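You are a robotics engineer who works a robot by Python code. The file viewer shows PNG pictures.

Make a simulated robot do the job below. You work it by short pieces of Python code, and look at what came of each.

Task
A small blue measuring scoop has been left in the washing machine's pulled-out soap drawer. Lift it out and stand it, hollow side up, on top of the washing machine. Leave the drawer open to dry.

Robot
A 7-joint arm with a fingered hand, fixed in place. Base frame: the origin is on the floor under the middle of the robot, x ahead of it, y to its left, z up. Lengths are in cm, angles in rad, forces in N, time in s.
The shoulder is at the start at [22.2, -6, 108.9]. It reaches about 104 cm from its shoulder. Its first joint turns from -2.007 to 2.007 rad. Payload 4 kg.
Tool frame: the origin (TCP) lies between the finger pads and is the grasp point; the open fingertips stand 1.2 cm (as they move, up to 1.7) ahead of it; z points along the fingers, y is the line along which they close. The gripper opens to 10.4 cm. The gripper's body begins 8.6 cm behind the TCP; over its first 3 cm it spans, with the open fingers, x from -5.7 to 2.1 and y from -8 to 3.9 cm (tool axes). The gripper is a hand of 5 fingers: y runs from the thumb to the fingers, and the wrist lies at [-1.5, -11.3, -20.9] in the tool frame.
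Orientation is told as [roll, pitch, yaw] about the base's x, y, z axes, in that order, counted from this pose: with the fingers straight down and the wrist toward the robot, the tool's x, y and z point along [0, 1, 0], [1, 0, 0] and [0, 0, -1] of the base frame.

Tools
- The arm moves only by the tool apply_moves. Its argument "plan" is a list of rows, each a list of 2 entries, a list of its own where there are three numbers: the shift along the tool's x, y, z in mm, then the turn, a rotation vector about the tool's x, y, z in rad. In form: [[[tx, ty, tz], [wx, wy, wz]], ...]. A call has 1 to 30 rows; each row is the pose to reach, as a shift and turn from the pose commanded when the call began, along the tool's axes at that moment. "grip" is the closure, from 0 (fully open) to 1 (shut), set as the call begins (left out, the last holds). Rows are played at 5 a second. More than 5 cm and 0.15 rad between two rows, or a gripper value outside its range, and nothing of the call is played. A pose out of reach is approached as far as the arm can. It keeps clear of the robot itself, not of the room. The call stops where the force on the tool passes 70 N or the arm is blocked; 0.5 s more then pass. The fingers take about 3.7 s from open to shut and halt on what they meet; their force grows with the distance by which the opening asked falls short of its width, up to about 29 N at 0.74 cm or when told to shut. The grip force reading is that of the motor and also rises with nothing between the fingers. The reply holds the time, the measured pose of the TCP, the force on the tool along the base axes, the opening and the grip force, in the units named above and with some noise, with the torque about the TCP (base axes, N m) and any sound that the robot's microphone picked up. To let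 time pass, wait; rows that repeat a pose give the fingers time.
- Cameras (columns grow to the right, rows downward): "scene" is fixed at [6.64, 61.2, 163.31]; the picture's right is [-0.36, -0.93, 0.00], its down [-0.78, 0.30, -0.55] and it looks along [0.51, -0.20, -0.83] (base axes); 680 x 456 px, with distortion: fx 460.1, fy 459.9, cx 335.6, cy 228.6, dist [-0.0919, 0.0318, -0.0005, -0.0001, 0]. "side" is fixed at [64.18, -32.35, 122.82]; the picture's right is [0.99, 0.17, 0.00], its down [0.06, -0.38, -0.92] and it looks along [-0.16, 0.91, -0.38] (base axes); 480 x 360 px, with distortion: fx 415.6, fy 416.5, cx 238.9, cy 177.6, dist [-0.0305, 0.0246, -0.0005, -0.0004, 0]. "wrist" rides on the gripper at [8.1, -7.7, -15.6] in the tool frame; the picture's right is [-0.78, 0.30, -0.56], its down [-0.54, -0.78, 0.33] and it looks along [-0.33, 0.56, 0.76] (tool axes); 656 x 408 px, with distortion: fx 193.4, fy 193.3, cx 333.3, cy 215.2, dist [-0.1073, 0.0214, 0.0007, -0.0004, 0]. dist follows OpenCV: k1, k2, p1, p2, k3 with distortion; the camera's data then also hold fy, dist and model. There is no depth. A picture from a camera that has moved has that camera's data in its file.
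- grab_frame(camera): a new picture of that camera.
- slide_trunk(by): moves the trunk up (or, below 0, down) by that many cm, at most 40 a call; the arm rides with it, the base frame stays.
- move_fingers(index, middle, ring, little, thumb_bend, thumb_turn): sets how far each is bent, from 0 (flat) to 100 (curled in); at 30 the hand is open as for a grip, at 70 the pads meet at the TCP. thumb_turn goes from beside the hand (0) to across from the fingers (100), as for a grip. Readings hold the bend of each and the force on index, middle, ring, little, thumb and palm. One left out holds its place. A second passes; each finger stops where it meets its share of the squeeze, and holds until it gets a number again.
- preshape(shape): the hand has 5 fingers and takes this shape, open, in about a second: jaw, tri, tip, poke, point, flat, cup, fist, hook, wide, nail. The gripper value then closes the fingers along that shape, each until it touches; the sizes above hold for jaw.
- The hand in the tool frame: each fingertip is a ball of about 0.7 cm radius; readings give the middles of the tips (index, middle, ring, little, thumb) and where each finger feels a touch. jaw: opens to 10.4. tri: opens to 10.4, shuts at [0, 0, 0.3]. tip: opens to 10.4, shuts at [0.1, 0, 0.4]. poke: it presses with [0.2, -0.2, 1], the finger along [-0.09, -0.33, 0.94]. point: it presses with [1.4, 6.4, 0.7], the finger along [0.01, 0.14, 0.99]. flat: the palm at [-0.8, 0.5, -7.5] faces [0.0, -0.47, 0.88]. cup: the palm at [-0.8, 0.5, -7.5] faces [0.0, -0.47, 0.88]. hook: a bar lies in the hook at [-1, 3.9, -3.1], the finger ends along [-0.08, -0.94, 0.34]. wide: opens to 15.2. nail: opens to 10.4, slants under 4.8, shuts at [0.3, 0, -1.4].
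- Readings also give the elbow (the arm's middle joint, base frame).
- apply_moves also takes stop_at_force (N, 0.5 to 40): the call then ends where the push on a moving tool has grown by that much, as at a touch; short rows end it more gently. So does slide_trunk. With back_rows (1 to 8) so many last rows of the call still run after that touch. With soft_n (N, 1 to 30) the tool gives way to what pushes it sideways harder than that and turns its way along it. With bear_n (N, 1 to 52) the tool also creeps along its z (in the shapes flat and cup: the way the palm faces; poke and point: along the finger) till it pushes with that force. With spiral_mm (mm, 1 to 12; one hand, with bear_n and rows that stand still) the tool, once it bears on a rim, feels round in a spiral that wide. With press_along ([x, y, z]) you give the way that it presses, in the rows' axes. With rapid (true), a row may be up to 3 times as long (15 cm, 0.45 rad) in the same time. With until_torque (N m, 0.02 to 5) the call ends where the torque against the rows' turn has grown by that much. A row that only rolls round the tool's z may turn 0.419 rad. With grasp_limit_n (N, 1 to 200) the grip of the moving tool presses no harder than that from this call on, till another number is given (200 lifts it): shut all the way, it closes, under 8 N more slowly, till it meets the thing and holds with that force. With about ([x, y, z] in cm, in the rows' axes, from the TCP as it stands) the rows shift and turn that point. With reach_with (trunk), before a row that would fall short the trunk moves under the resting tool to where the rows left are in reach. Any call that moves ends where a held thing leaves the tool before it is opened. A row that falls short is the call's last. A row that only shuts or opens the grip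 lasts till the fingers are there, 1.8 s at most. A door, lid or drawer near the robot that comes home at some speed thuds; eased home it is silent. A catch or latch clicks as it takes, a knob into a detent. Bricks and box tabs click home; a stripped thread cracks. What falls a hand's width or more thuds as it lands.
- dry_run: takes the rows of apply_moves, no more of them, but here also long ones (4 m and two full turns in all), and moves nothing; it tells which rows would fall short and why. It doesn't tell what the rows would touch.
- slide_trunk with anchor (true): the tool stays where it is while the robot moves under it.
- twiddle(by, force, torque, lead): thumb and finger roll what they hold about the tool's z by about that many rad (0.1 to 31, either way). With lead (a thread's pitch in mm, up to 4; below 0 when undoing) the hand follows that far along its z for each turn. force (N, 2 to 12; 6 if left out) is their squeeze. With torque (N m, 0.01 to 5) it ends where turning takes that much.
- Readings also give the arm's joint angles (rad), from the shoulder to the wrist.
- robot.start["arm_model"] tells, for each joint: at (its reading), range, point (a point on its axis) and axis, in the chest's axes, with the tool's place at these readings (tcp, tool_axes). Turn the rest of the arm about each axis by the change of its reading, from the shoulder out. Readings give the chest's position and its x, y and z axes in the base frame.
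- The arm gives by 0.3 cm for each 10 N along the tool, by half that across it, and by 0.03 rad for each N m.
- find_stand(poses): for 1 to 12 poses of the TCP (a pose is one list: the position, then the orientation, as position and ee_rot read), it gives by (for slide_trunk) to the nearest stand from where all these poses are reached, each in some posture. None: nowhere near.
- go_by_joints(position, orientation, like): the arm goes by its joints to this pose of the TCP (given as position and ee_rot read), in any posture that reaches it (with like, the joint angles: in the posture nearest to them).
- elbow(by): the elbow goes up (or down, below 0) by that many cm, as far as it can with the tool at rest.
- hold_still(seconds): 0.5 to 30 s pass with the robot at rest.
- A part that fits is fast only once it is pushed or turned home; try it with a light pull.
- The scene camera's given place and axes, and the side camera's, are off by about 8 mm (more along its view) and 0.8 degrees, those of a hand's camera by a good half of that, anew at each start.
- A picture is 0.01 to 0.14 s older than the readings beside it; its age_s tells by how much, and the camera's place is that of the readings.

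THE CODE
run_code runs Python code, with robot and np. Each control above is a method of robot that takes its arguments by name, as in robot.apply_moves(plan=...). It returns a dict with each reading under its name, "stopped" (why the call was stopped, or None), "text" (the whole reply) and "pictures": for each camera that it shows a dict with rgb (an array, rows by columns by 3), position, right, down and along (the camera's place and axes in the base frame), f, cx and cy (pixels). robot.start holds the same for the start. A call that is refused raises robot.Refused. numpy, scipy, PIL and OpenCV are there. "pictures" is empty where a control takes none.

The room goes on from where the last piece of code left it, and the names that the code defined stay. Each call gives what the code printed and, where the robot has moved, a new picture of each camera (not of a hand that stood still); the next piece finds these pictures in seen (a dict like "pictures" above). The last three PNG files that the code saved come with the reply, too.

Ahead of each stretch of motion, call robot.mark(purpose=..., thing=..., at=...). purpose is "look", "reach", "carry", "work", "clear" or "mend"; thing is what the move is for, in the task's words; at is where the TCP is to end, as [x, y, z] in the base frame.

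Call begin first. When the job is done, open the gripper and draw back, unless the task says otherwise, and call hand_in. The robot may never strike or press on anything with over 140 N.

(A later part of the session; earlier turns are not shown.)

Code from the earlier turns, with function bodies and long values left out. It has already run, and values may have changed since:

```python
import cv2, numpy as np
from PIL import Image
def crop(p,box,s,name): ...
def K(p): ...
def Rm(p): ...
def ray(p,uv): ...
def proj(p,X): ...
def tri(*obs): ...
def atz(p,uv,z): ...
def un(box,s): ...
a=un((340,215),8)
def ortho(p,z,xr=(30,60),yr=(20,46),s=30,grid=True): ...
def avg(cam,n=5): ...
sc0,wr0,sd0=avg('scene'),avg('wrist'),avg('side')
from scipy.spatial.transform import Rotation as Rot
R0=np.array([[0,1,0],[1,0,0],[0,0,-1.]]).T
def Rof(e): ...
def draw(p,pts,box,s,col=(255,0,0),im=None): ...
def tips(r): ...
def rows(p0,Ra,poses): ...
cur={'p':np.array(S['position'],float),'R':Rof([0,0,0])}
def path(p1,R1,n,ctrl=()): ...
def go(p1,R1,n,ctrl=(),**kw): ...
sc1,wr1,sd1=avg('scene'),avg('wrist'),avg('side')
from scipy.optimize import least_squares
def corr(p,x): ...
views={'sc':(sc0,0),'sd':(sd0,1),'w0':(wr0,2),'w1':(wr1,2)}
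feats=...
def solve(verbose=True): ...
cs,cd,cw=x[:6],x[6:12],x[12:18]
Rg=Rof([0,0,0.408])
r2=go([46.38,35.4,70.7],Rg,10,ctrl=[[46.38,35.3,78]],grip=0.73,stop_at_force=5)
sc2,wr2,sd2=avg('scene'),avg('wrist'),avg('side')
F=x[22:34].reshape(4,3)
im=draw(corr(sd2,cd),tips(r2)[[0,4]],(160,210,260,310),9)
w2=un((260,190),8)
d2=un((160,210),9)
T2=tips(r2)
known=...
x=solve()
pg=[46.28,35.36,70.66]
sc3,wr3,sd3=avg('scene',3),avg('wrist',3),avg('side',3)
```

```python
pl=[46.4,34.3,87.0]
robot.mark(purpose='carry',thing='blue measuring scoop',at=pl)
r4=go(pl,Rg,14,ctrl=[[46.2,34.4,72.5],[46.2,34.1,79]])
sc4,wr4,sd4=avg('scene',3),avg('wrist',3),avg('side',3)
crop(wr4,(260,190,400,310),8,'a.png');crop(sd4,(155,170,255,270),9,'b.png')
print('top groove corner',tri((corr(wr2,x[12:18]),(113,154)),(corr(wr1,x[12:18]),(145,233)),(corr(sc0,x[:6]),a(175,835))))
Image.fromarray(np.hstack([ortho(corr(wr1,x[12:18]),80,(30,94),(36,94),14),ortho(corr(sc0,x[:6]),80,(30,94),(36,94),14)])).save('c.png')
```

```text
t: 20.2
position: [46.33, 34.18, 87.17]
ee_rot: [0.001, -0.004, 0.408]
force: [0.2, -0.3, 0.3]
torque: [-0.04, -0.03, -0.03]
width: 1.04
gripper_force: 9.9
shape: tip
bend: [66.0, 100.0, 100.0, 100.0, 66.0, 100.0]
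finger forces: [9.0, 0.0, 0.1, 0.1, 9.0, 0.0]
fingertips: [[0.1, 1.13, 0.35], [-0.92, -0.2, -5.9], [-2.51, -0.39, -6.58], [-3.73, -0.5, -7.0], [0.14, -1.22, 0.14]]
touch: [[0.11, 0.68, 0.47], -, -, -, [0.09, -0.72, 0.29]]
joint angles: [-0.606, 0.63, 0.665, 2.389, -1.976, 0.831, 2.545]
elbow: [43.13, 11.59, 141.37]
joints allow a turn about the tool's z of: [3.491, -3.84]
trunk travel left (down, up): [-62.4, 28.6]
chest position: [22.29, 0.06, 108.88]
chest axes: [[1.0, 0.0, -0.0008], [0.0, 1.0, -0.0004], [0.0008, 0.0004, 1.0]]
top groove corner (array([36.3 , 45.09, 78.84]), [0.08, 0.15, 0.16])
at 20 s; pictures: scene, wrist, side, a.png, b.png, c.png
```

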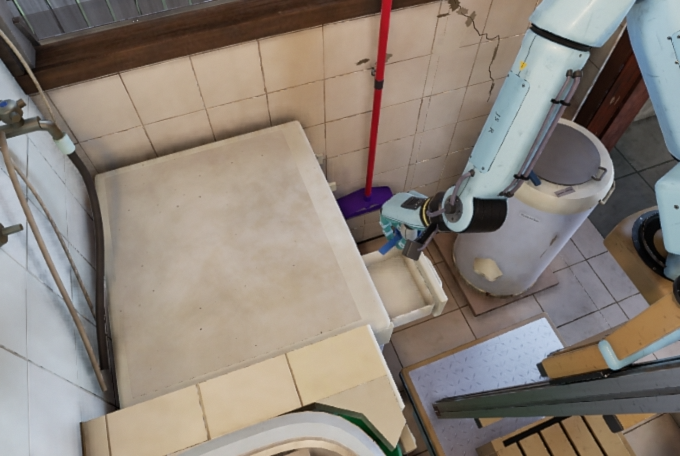

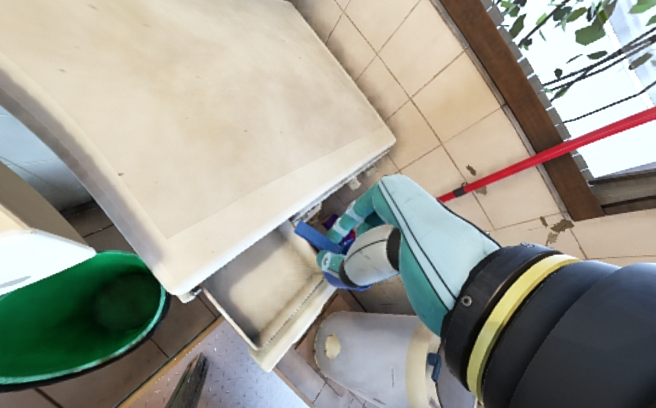

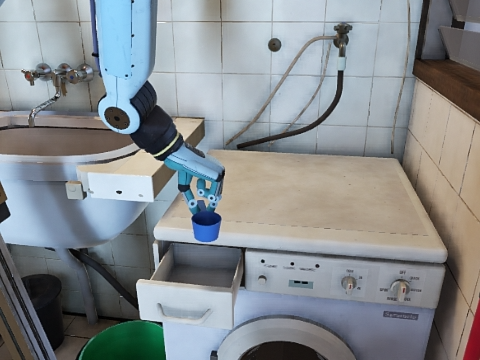

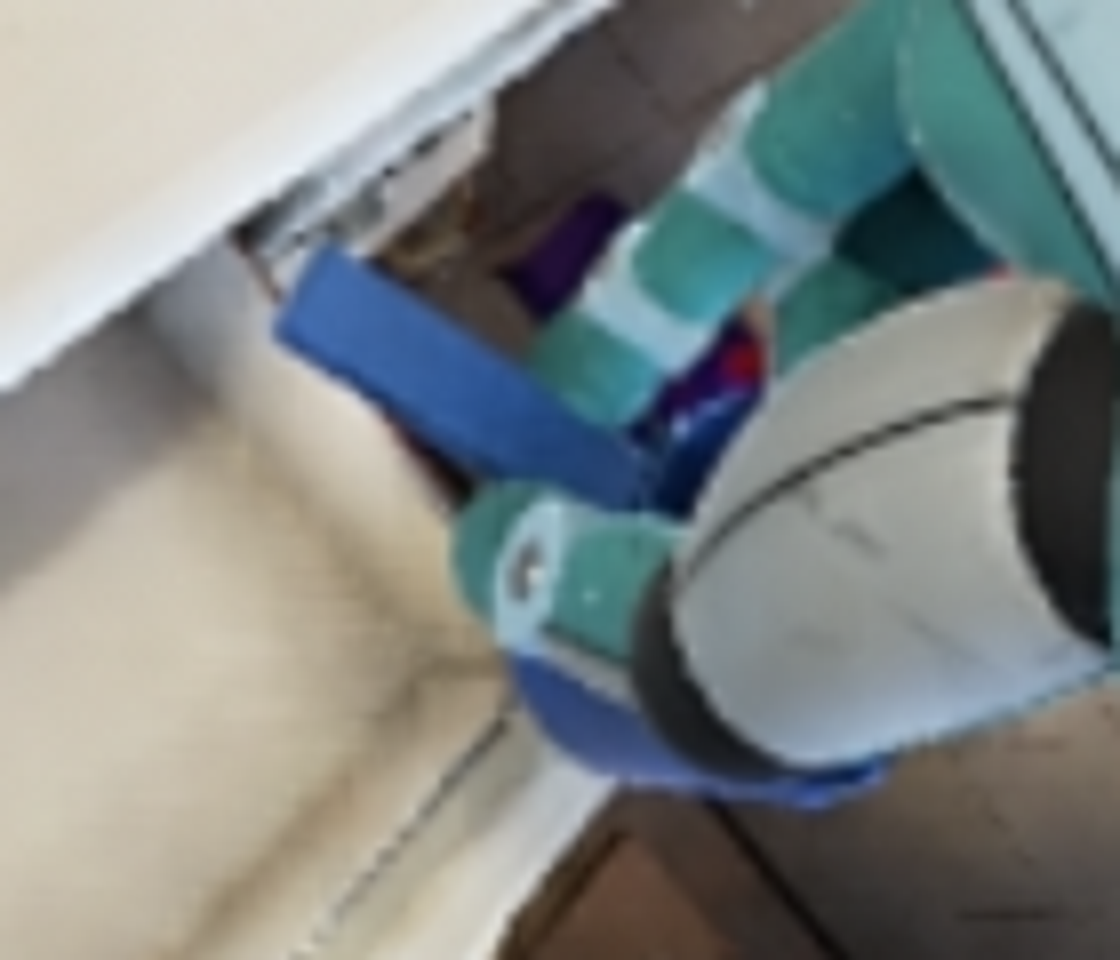

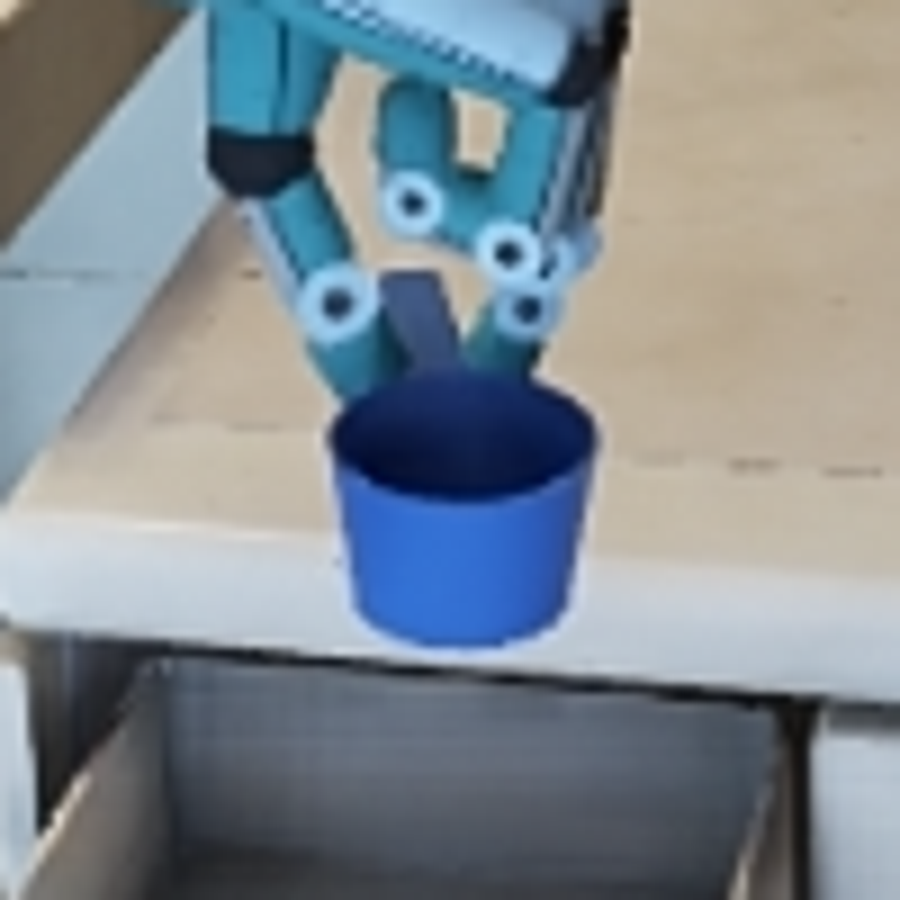

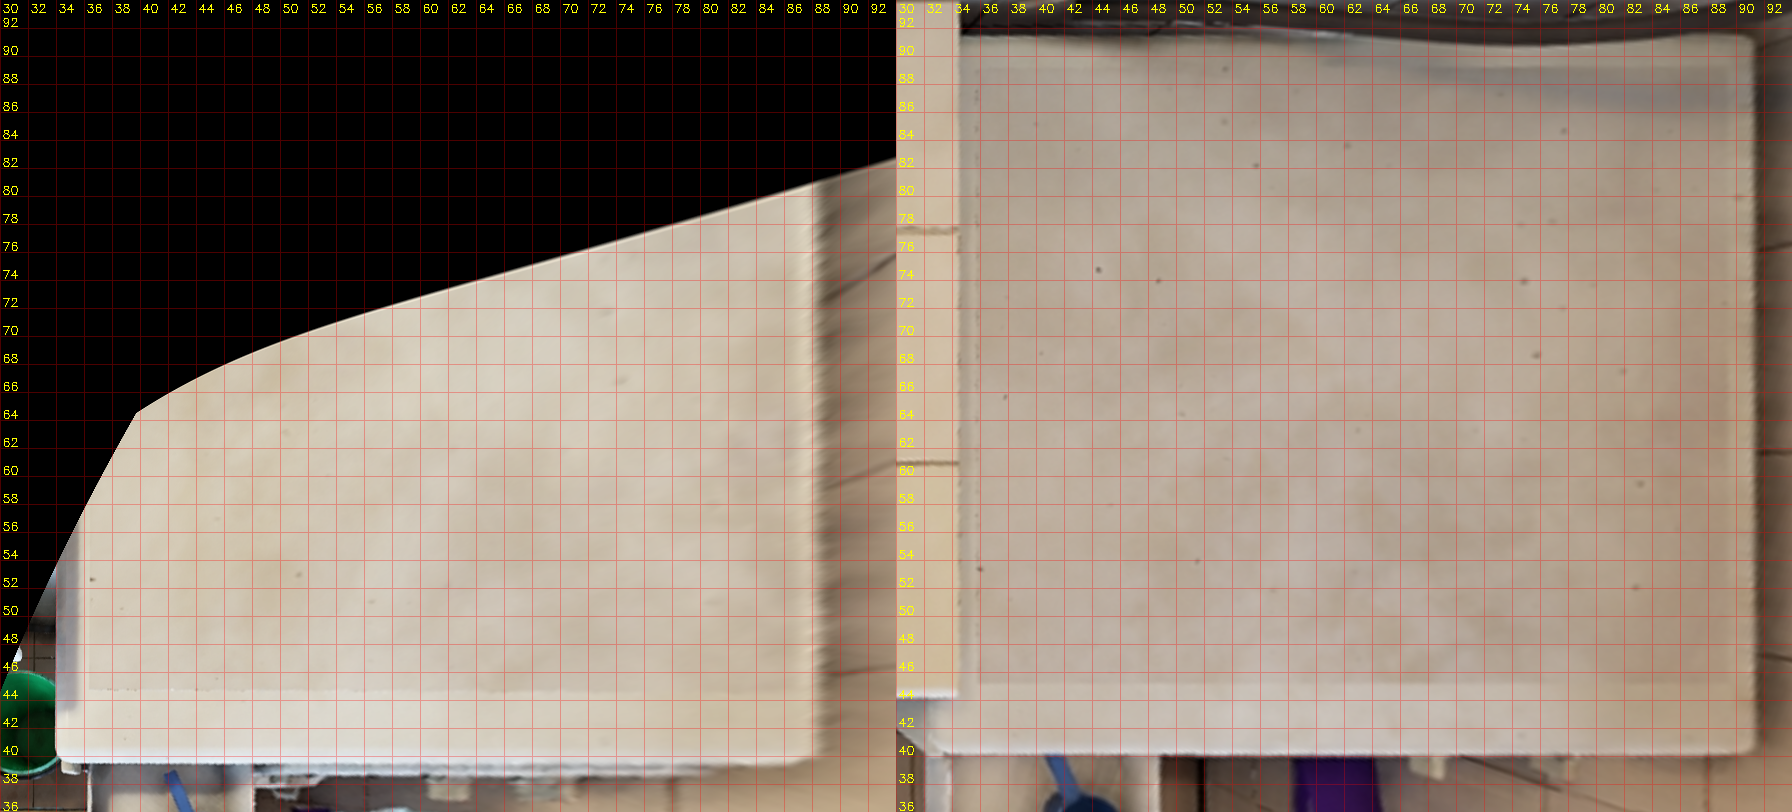

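```python
cs,cd,cw=x[:6],x[6:12],x[12:18]
d4=un((155,170),9)
def fit_scoop(r,W,D,ends,rimpts,botpts,h=None):
    Rt=Rof(r['ee_rot']);pt=np.array(r['position'])
    Rs0=np.c_[Rt[:,0],-Rt[:,1],-Rt[:,2]]   # scoop frame: x along handle, z up; origin rim centre
    c0=pt+Rt@np.array([-3.85,0,0.1])
    E={'L':np.array([7.8,.63,-.1]),'R':np.array([7.8,-.63,-.1])}
    def res(v):
        R=Rs0@Rot.from_rotvec(v[3:6]).as_matrix();cc=c0+v[:3];out=[]
        for cam,k,uv in ends: out+=list((proj(cam,cc+R@E[k])[0]-uv)/1.)
        for pts,z,rad in((rimpts,0,2.7),(botpts,-v[6],v[7])):
            th=np.linspace(0,2*np.pi,1500);ring=cc+np.c_[rad*np.cos(th),rad*np.sin(th),0*th+z]@R.T
            for cam,uv in pts:
                out.append(cv2.pointPolygonTest(proj(cam,ring).astype(np.float32),tuple(map(float,uv)),True)/.6)
        g=Rt.T@(cc+R@np.array([3.9,0,-.15])-pt);out+=list((g-[0.05,0,.25])/.15);out.append((v[7]-2.2)/.2)
        return np.array(out)
    s=least_squares(res,np.array([.01,.01,.01,.01,-.1,.01,3.7,2.2]),jac=lambda v:np.array([(res(v+e*2e-3)-res(v-e*2e-3))/4e-3 for e in np.eye(8)]).T)
    v=s.x;R=Rs0@Rot.from_rotvec(v[3:6]).as_matrix()
    print(v.round(3),s.fun.round(1));print('rim centre',(c0+v[:3]).round(2),'up',R[:,2].round(3));return c0+v[:3],R,v
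W=corr(wr4,cw);D=corr(sd4,cd)
cc,Rs,v=fit_scoop(r4,W,D,[(W,'L',w2(273,332)),(W,'R',w2(328,243)),(D,'L',d4(380,273)),(D,'R',d4(438,270))],
 [(D,d4(*q)) for q in [(327,440),(470,368),(601,440),(465,503),(380,487),(555,483),(560,390)]]+[(W,w2(820,808))],
 [(D,d4(*q)) for q in [(460,648),(355,608),(568,606),(400,640),(525,638)]]+[(W,w2(508,670)),(W,w2(550,745))])
Rt=Rof(r4['ee_rot'])
ax=np.cross(Rs[:,2],[0,0,1]);Rfix=Rot.from_rotvec(ax/np.linalg.norm(ax)*np.arcsin(np.linalg.norm(ax))).as_matrix()
Rp=Rfix@Rg
off=Rfix@(cc-Rs[:,2]*v[6]-np.array(r4['position']));print('bottom from TCP',off.round(2),Rot.from_matrix(Rp@R0.T).as_euler('xyz'))
print(robot.dry_run(plan=rows(cur['p'],cur['R'],path([58,58,84],Rp,16,[[50,43,88.5],[58,58,89]])+[([58,58,82],Rp)]))['text'])
```

```text
[-1.530e-01  1.820e-01  9.100e-02  4.800e-02 -3.000e-03 -2.000e-02
  3.521e+00  2.312e+00] [ 0.7 -0.4 -0.8  0.  -0.2 -0.3 -0.2 -0.4  0.6 -0.6 -0.7 -0.3  0.3  0.1
 -0.3 -0.6  0.3  1.   0.2  0.2  0.1 -1.1 -0.2  1.5  0.  -0.7  0.6]
rim centre [47.7  30.83 87.16] up [0.042 0.013 0.999]
bottom from TCP [ 1.38 -3.35 -3.52] [-0.00428602 -0.04357404  0.40809339]
every row is in reach
fingertips at the last pose, as now bent (base frame): [[58.9, 58.5, 81.7], [57.9, 57.0, 87.9], [58.3, 55.4, 88.6], [58.6, 54.3, 89.0], [56.8, 57.6, 81.8]]
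at 20 s; pictures: scene, wrist, side
```

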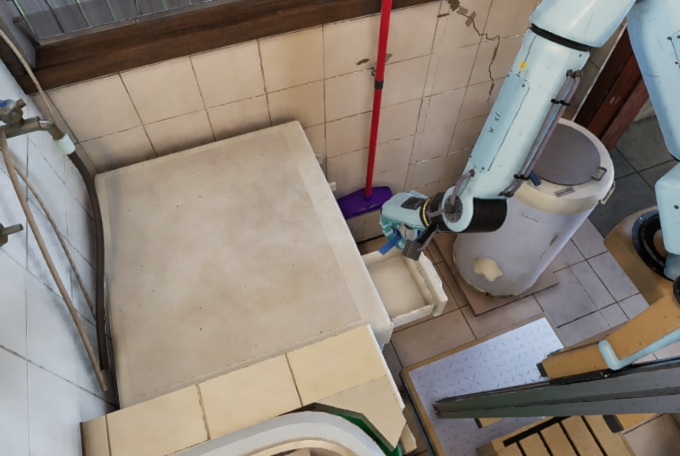

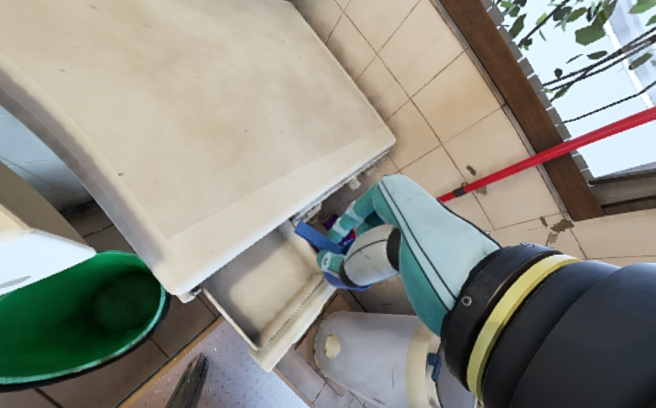

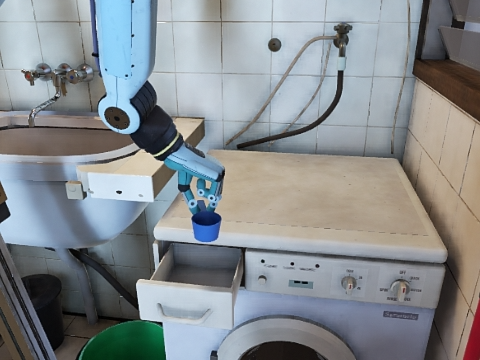

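```python
W1=corr(wr1,cw);C0=corr(sc0,cs)
for (u1,v1),(u2,v2) in [((298.5,575),(1197.5,561.5)),((92,579.5),(980,569)),((372,602),(1272,590))]:
    A=[30+u1/14,94-v1/14,80];B=[30+(u2-896)/14,94-v2/14,80]
    print('spot',tri((W1,proj(W1,A)[0]),(C0,proj(C0,B)[0])))
up=np.array([.047,-.034,1]);up/=np.linalg.norm(up)
Rp=Rot.from_rotvec(np.cross(up,[0,0,1])).as_matrix()@Rg
robot.mark(purpose='carry',thing='blue measuring scoop',at=[57,57,82.4])
r5=go([57,57,83.7],Rp,15,ctrl=[[50,42,88],[57,57,88]])
sc5,wr5,sd5=avg('scene',3),avg('wrist',3),avg('side',3)
crop(wr5,(260,190,400,310),8,'a.png');crop(sd5,(225,130,315,220),10,'b.png');crop(sc5,(230,190,330,290),9,'c.png')
```

```text
spot (array([52.17, 53.79, 78.87]), [0.02, 0.02])
spot (array([36.46, 53.3 , 78.99]), [0.11, 0.11])
spot (array([57.57, 51.7 , 78.95]), [0.07, 0.07])
t: 22.8
position: [56.07, 55.4, 85.76]
ee_rot: [-0.04, -0.021, 0.409]
force: [0.0, 0.7, -0.8]
torque: [0.02, 0.0, -0.02]
width: 0.01
gripper_force: 4.0
shape: tip
bend: [68.0, 93.0, 95.0, 96.0, 70.0, 100.0]
finger forces: [0.0, 0.1, 0.1, 0.1, 0.0, 0.0]
fingertips: [[0.11, 0.63, 0.49], [-0.89, -0.39, -4.68], [-2.51, -0.63, -5.45], [-3.6, -0.84, -6.19], [-0.01, -0.79, 0.3]]
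joint angles: [-0.789, 0.942, 0.583, 1.63, -1.616, 0.846, 1.927]
elbow: [46.19, 21.2, 131.43]
joints allow a turn about the tool's z of: [1.92, -0.873]
trunk travel left (down, up): [-62.4, 28.6]
chest position: [22.3, 0.09, 108.88]
chest axes: [[1.0, 0.0, -0.0009], [0.0, 1.0, -0.0008], [0.0009, 0.0008, 1.0]]
stopped in row 11: the held thing left the tool; the commanded pose is now the measured one
at 23 s; pictures: scene, wrist, side, a.png, b.png, c.png
```

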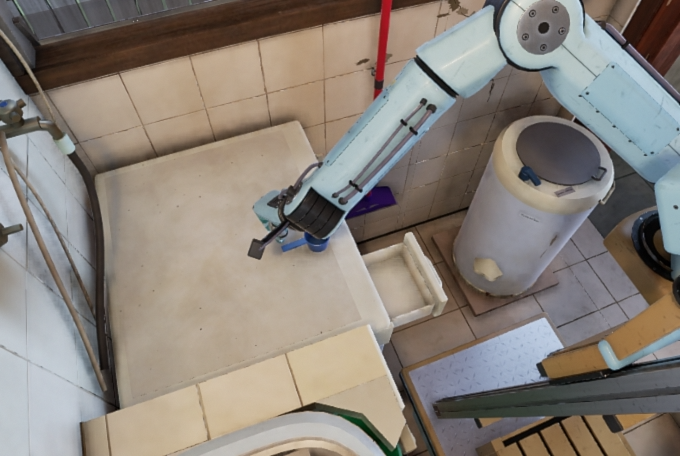

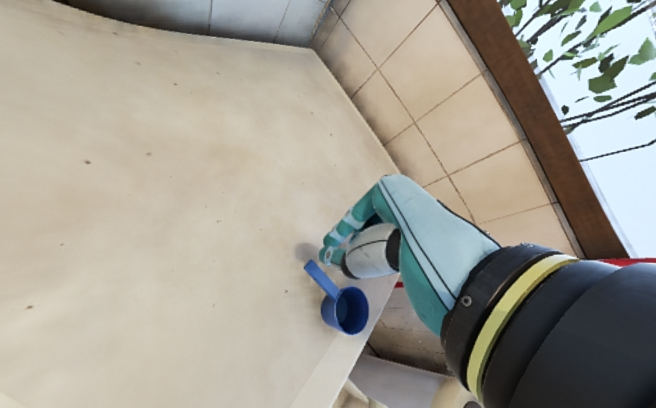

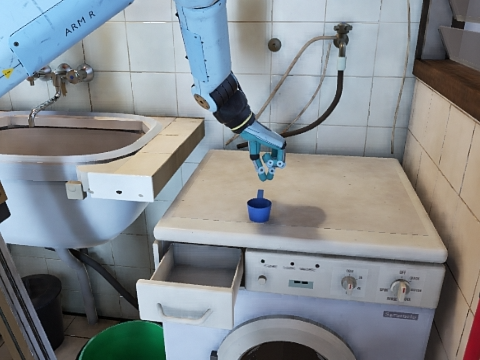

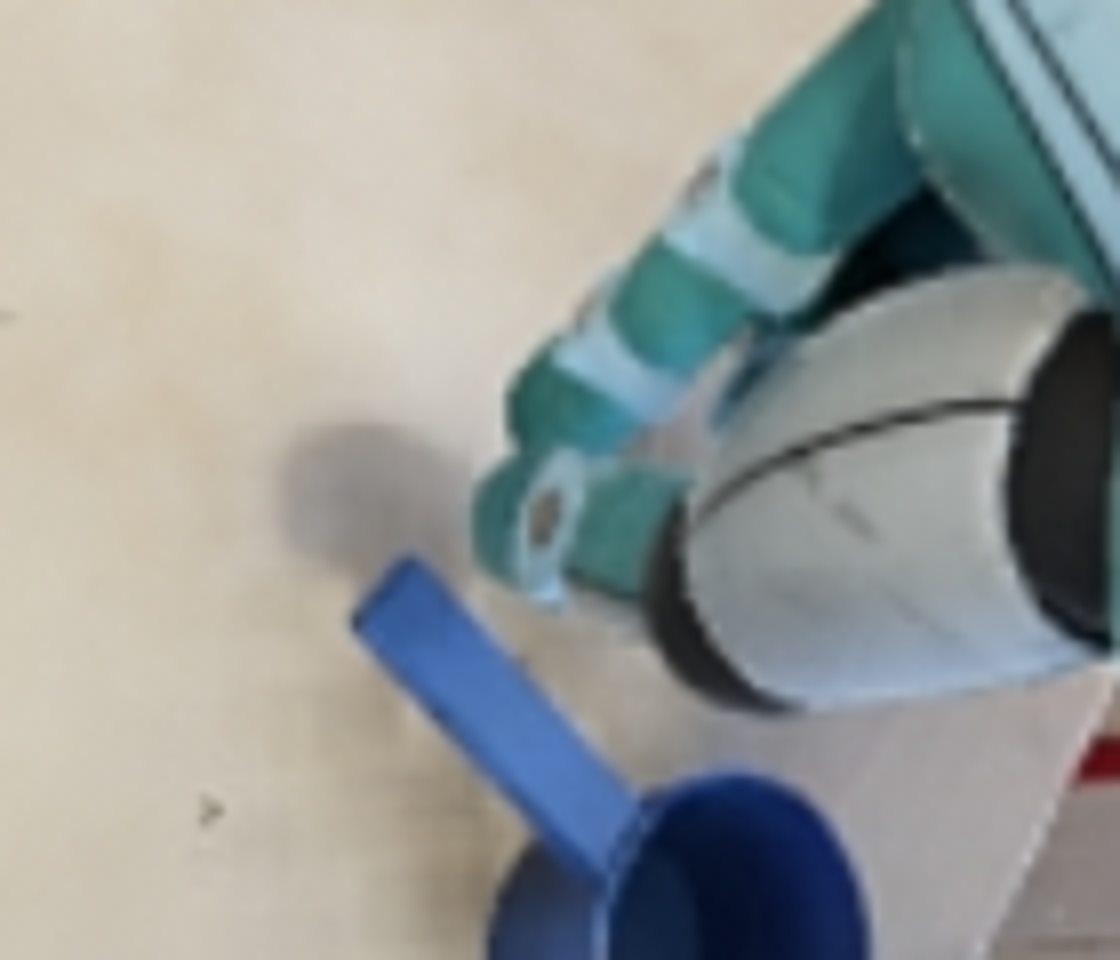

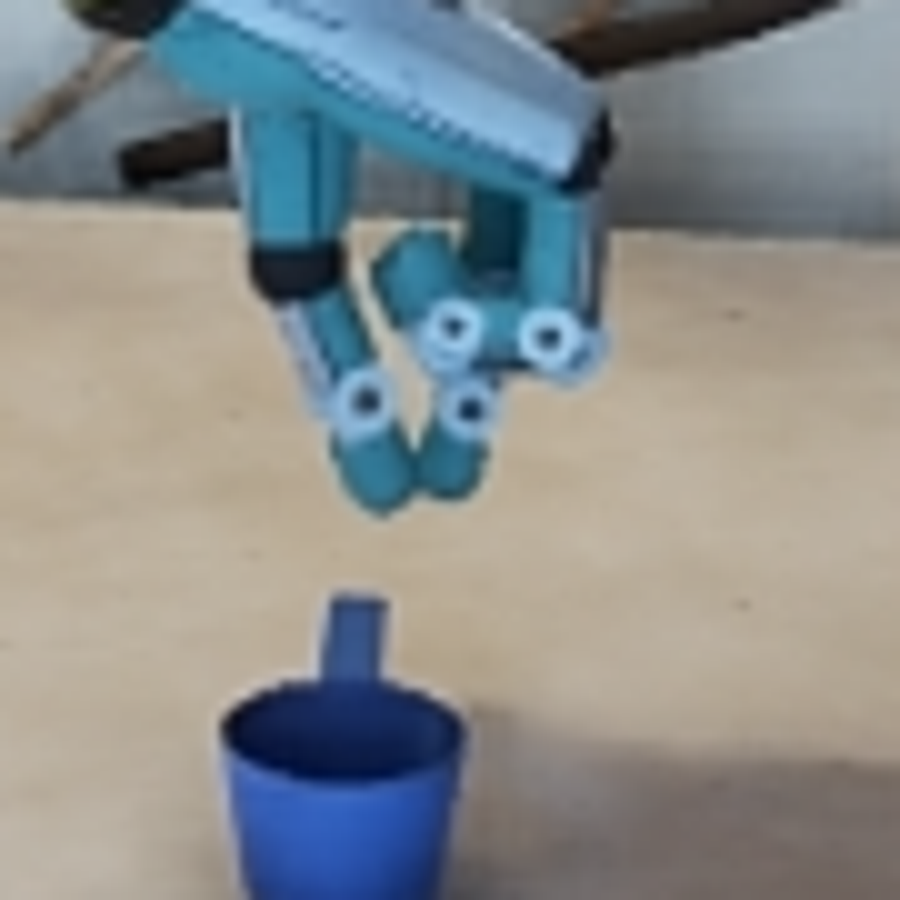

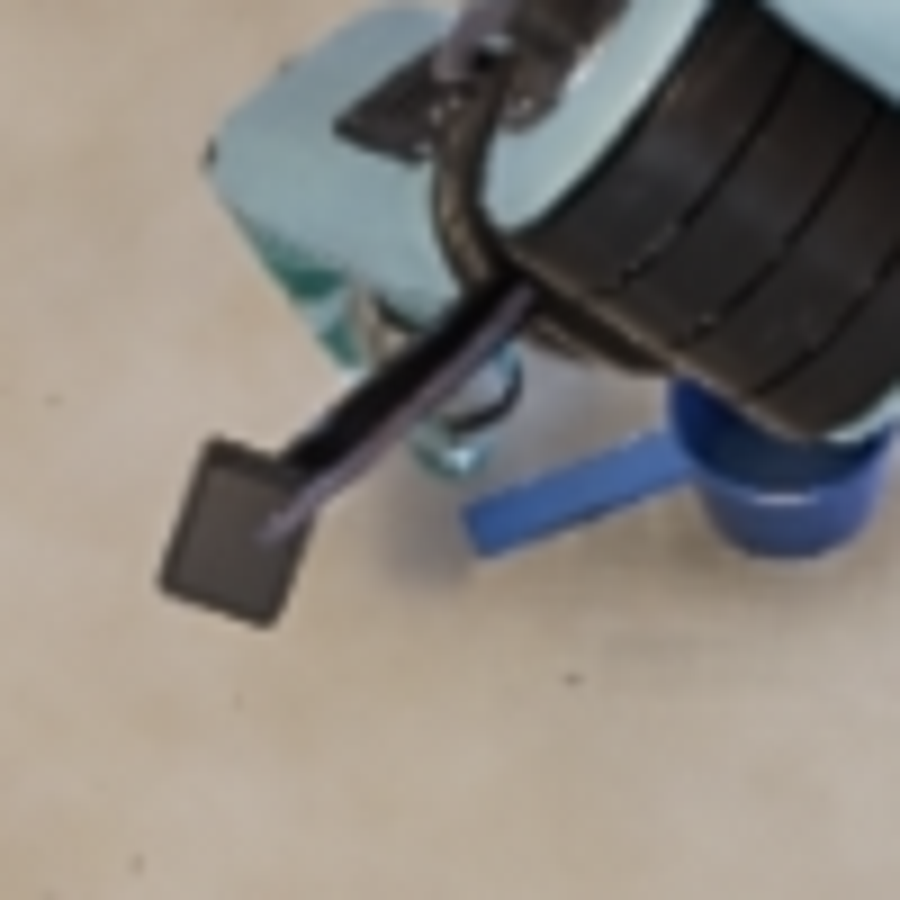

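```python
sc6,wr6,sd6=avg('scene',4),avg('wrist',4),avg('side',4)
W,D,C=corr(wr6,cw),corr(sd6,cd),corr(sc6,cs)
d5=un((225,130),10);s5=un((230,190),9)
print('endL',tri((W,w2(348,622)),(D,d5(331,596)),(C,s5(482,558))))
print('endR',tri((W,w2(410,553)),(D,d5(388,598)),(C,s5(460,510))))
c6,e=tri((W,(351.5,310.5)),(D,d5(344,733)),(C,s5(778,405)));print('rim centre',c6,e)
th=np.linspace(0,2*np.pi,24,endpoint=False)
ring=lambda z,r:np.c_[c6[0]+r*np.cos(th),c6[1]+r*np.sin(th),0*th+z]
M=np.vstack([ring(78.9+3.55,2.7),ring(78.9,2.3)])
Image.fromarray(draw(W,M,(285,245,395,355),8)).save('a.png')
Image.fromarray(draw(D,M,(220,175,300,255),11)).save('b.png')
Image.fromarray(draw(C,M,(270,205,360,285),10)).save('c.png')
```

```text
endL (array([54.  , 55.16, 82.2 ]), [0.04, 0.06, 0.06])
endR (array([55.35, 55.25, 82.23]), [0.02, 0.03, 0.03])
rim centre [55.23 47.51 82.55] [0.12, 0.06, 0.09]
at 23 s; pictures: a.png, b.png, c.png
```

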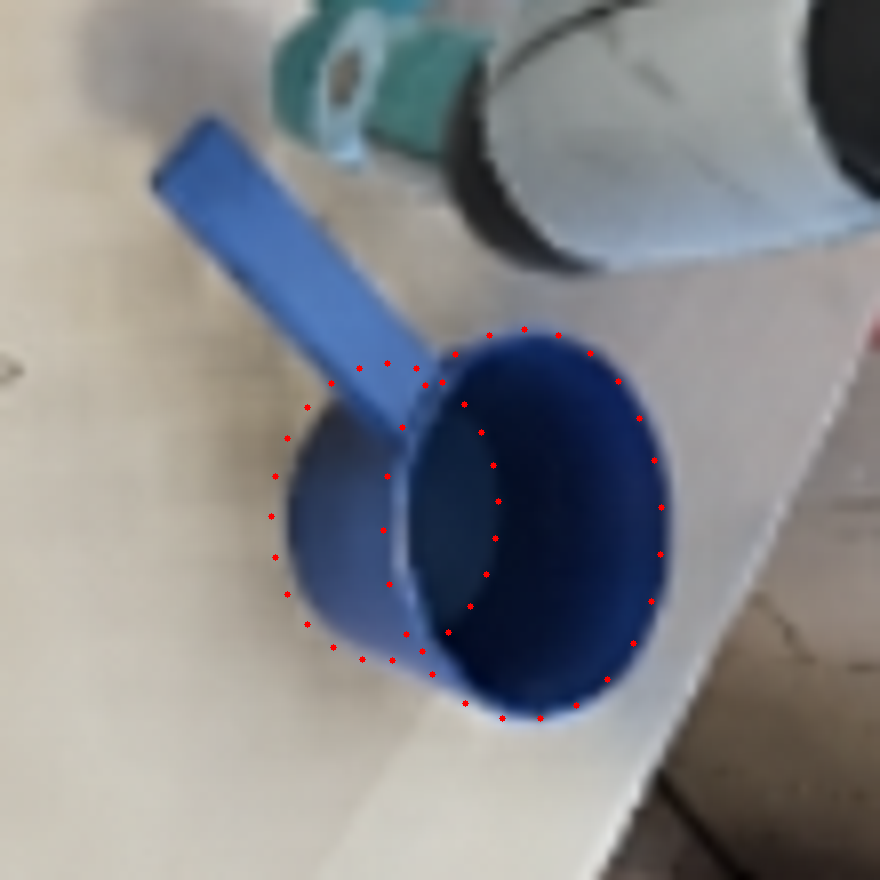

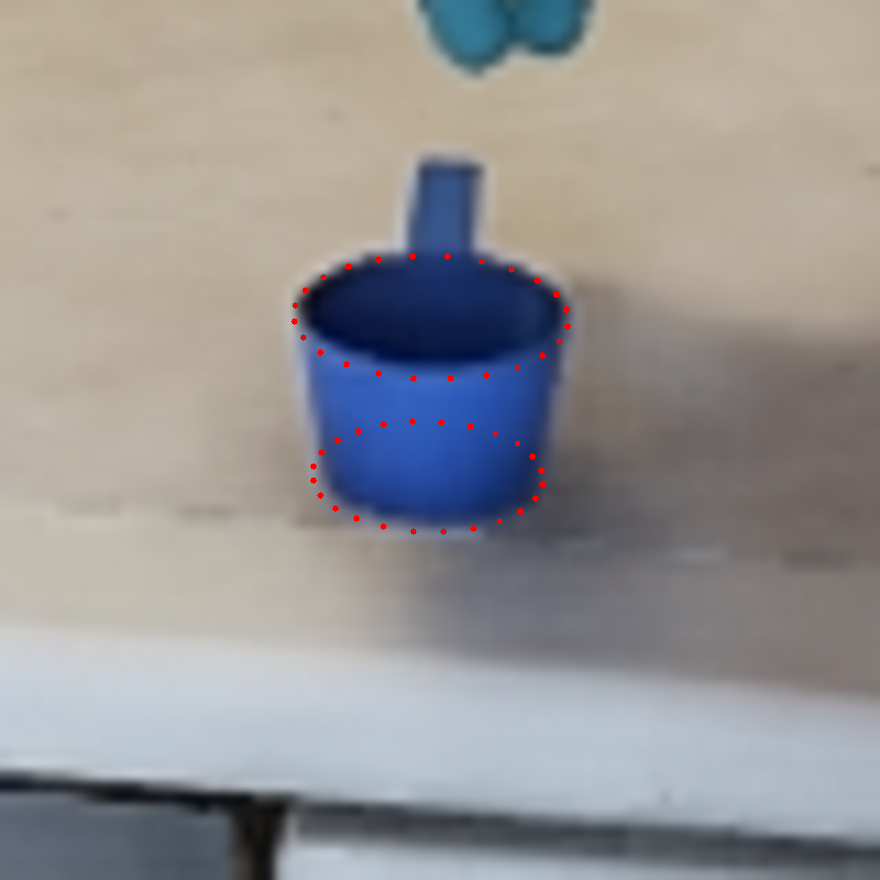

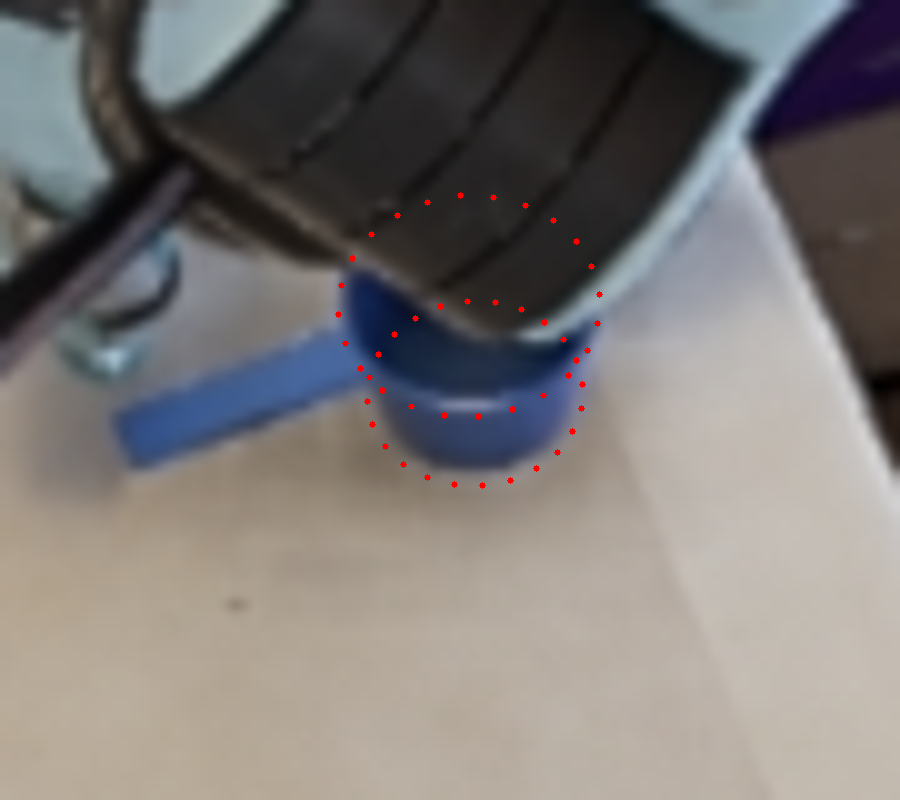

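```python
pe=[61,37,103]
robot.mark(purpose='clear',thing='blue measuring scoop',at=pe)
r7=go(pe,Rg,16,ctrl=[[56.5,54,98]],grip=0.0)
sc7,wr7,sd7=avg('scene',3),avg('wrist',3),avg('side',3)
Image.fromarray(np.hstack([draw(corr(p,cs),M,(265,205,460,345),4) for p in (sc0,sc7)])).save('a.png')
Image.fromarray(np.hstack([draw(corr(p,cd),M,(125,170,450,345),3) for p in (sd0,sd7)])).save('b.png')
```

```text
t: 26.9
position: [60.96, 37.05, 102.94]
ee_rot: [-0.001, -0.002, 0.407]
force: [-0.8, -0.4, 0.1]
torque: [-0.04, -0.05, 0.0]
width: 9.86
gripper_force: 0.0
shape: tip
bend: [30.0, 93.0, 95.0, 96.0, 33.0, 97.0]
finger forces: [0.1, 0.1, 0.1, 0.0, 0.1, 0.0]
fingertips: [[0.04, 5.83, 0.2], [-0.91, -0.43, -4.71], [-2.51, -0.63, -5.45], [-3.74, -0.75, -6.15], [-0.04, -5.93, 0.23]]
joint angles: [-0.312, 0.415, 0.73, 2.026, -1.33, 0.588, 1.602]
elbow: [40.61, 2.6, 146.6]
joints allow a turn about the tool's z of: [3.142, -4.014]
trunk travel left (down, up): [-62.4, 28.6]
chest position: [22.32, 0.07, 108.94]
chest axes: [[1.0, 0.0, -0.0008], [0.0, 1.0, -0.0003], [0.0008, 0.0003, 1.0]]
at 27 s; pictures: scene, wrist, side, a.png, b.png
```

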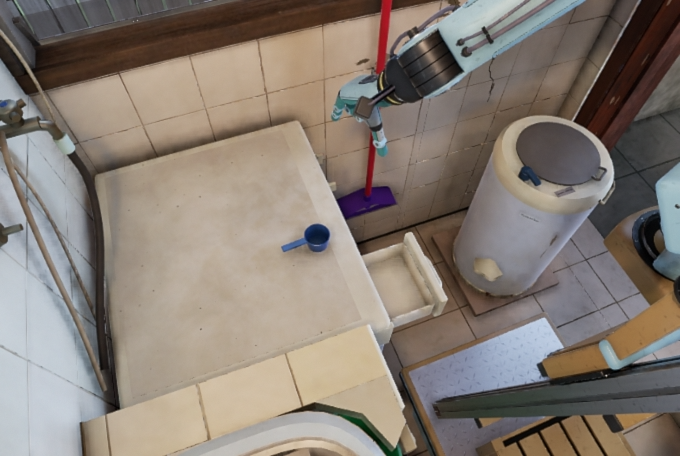

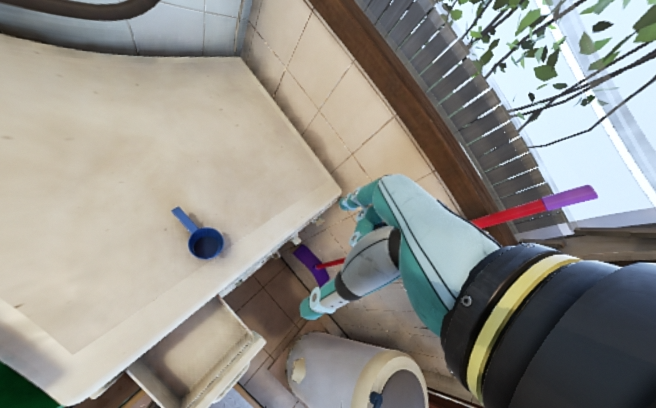

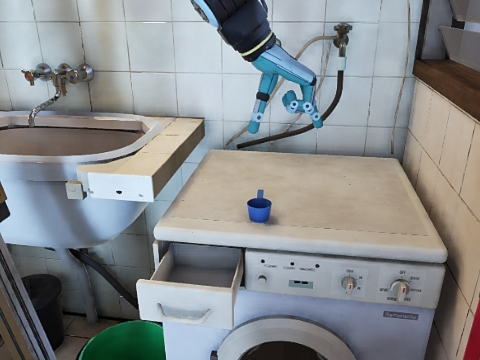

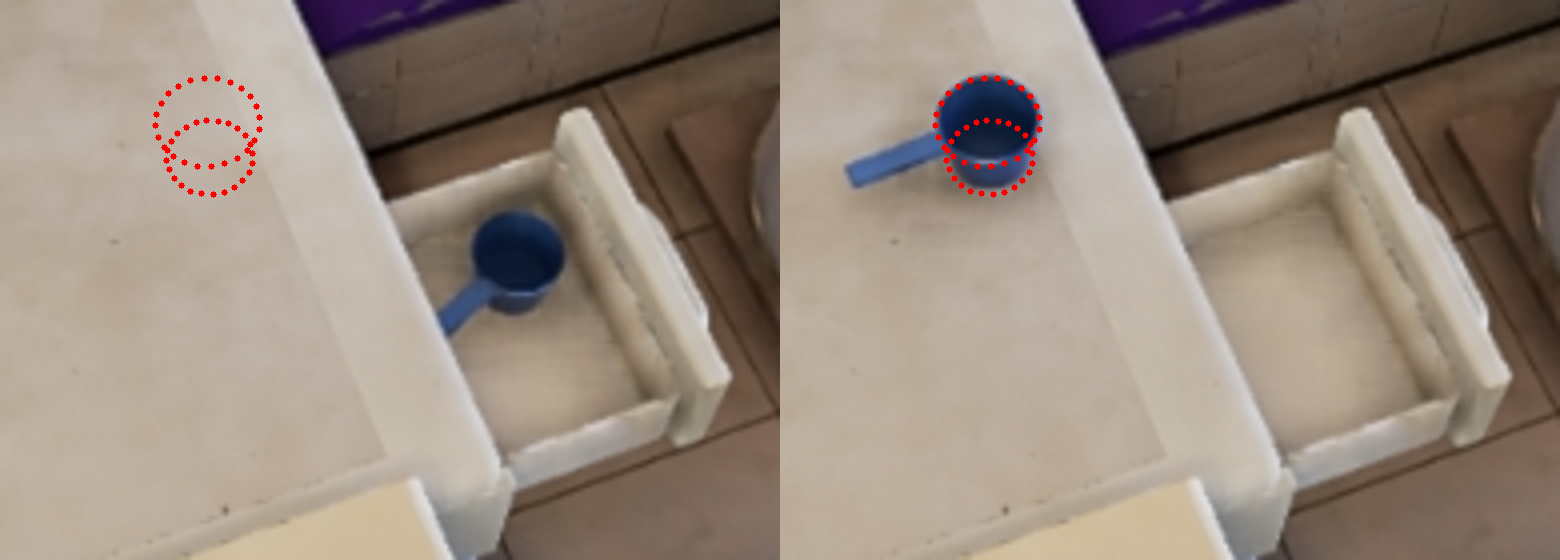

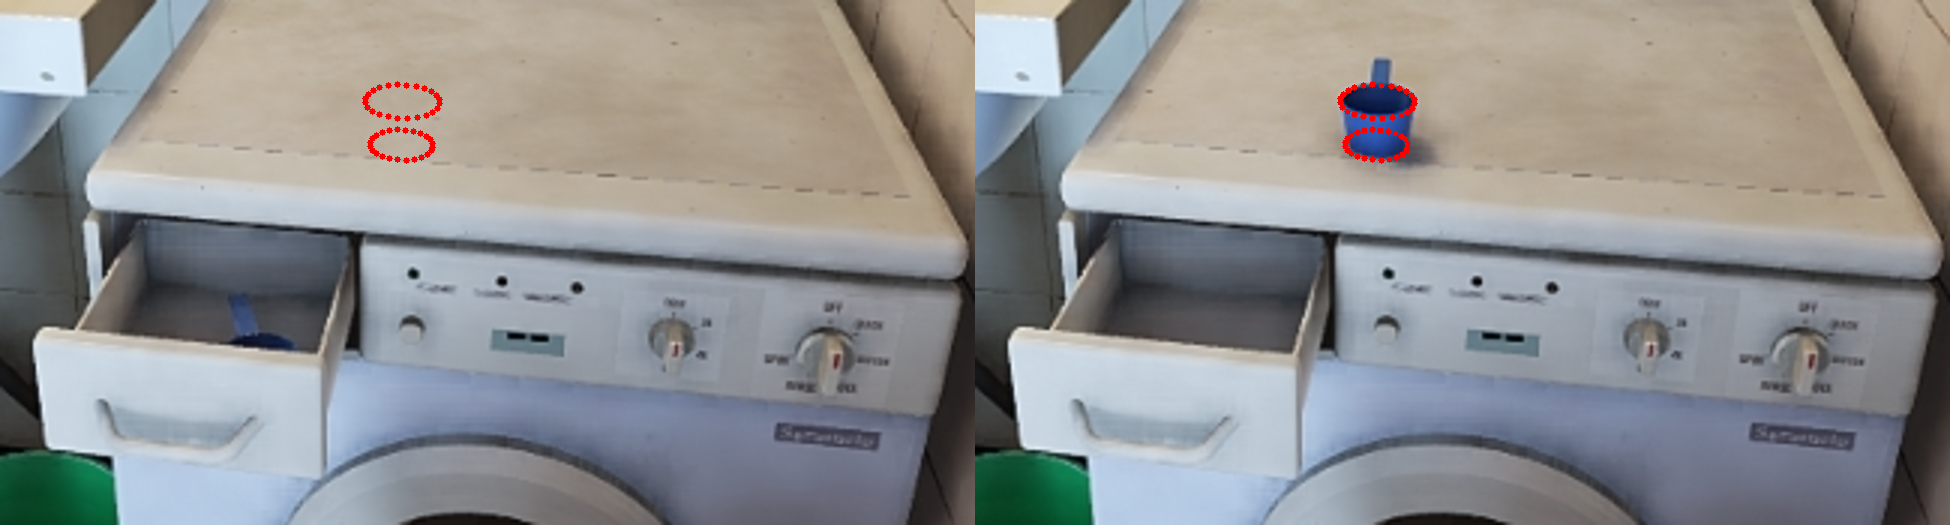

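Request:
hand_in()

```text
Handed in.
```

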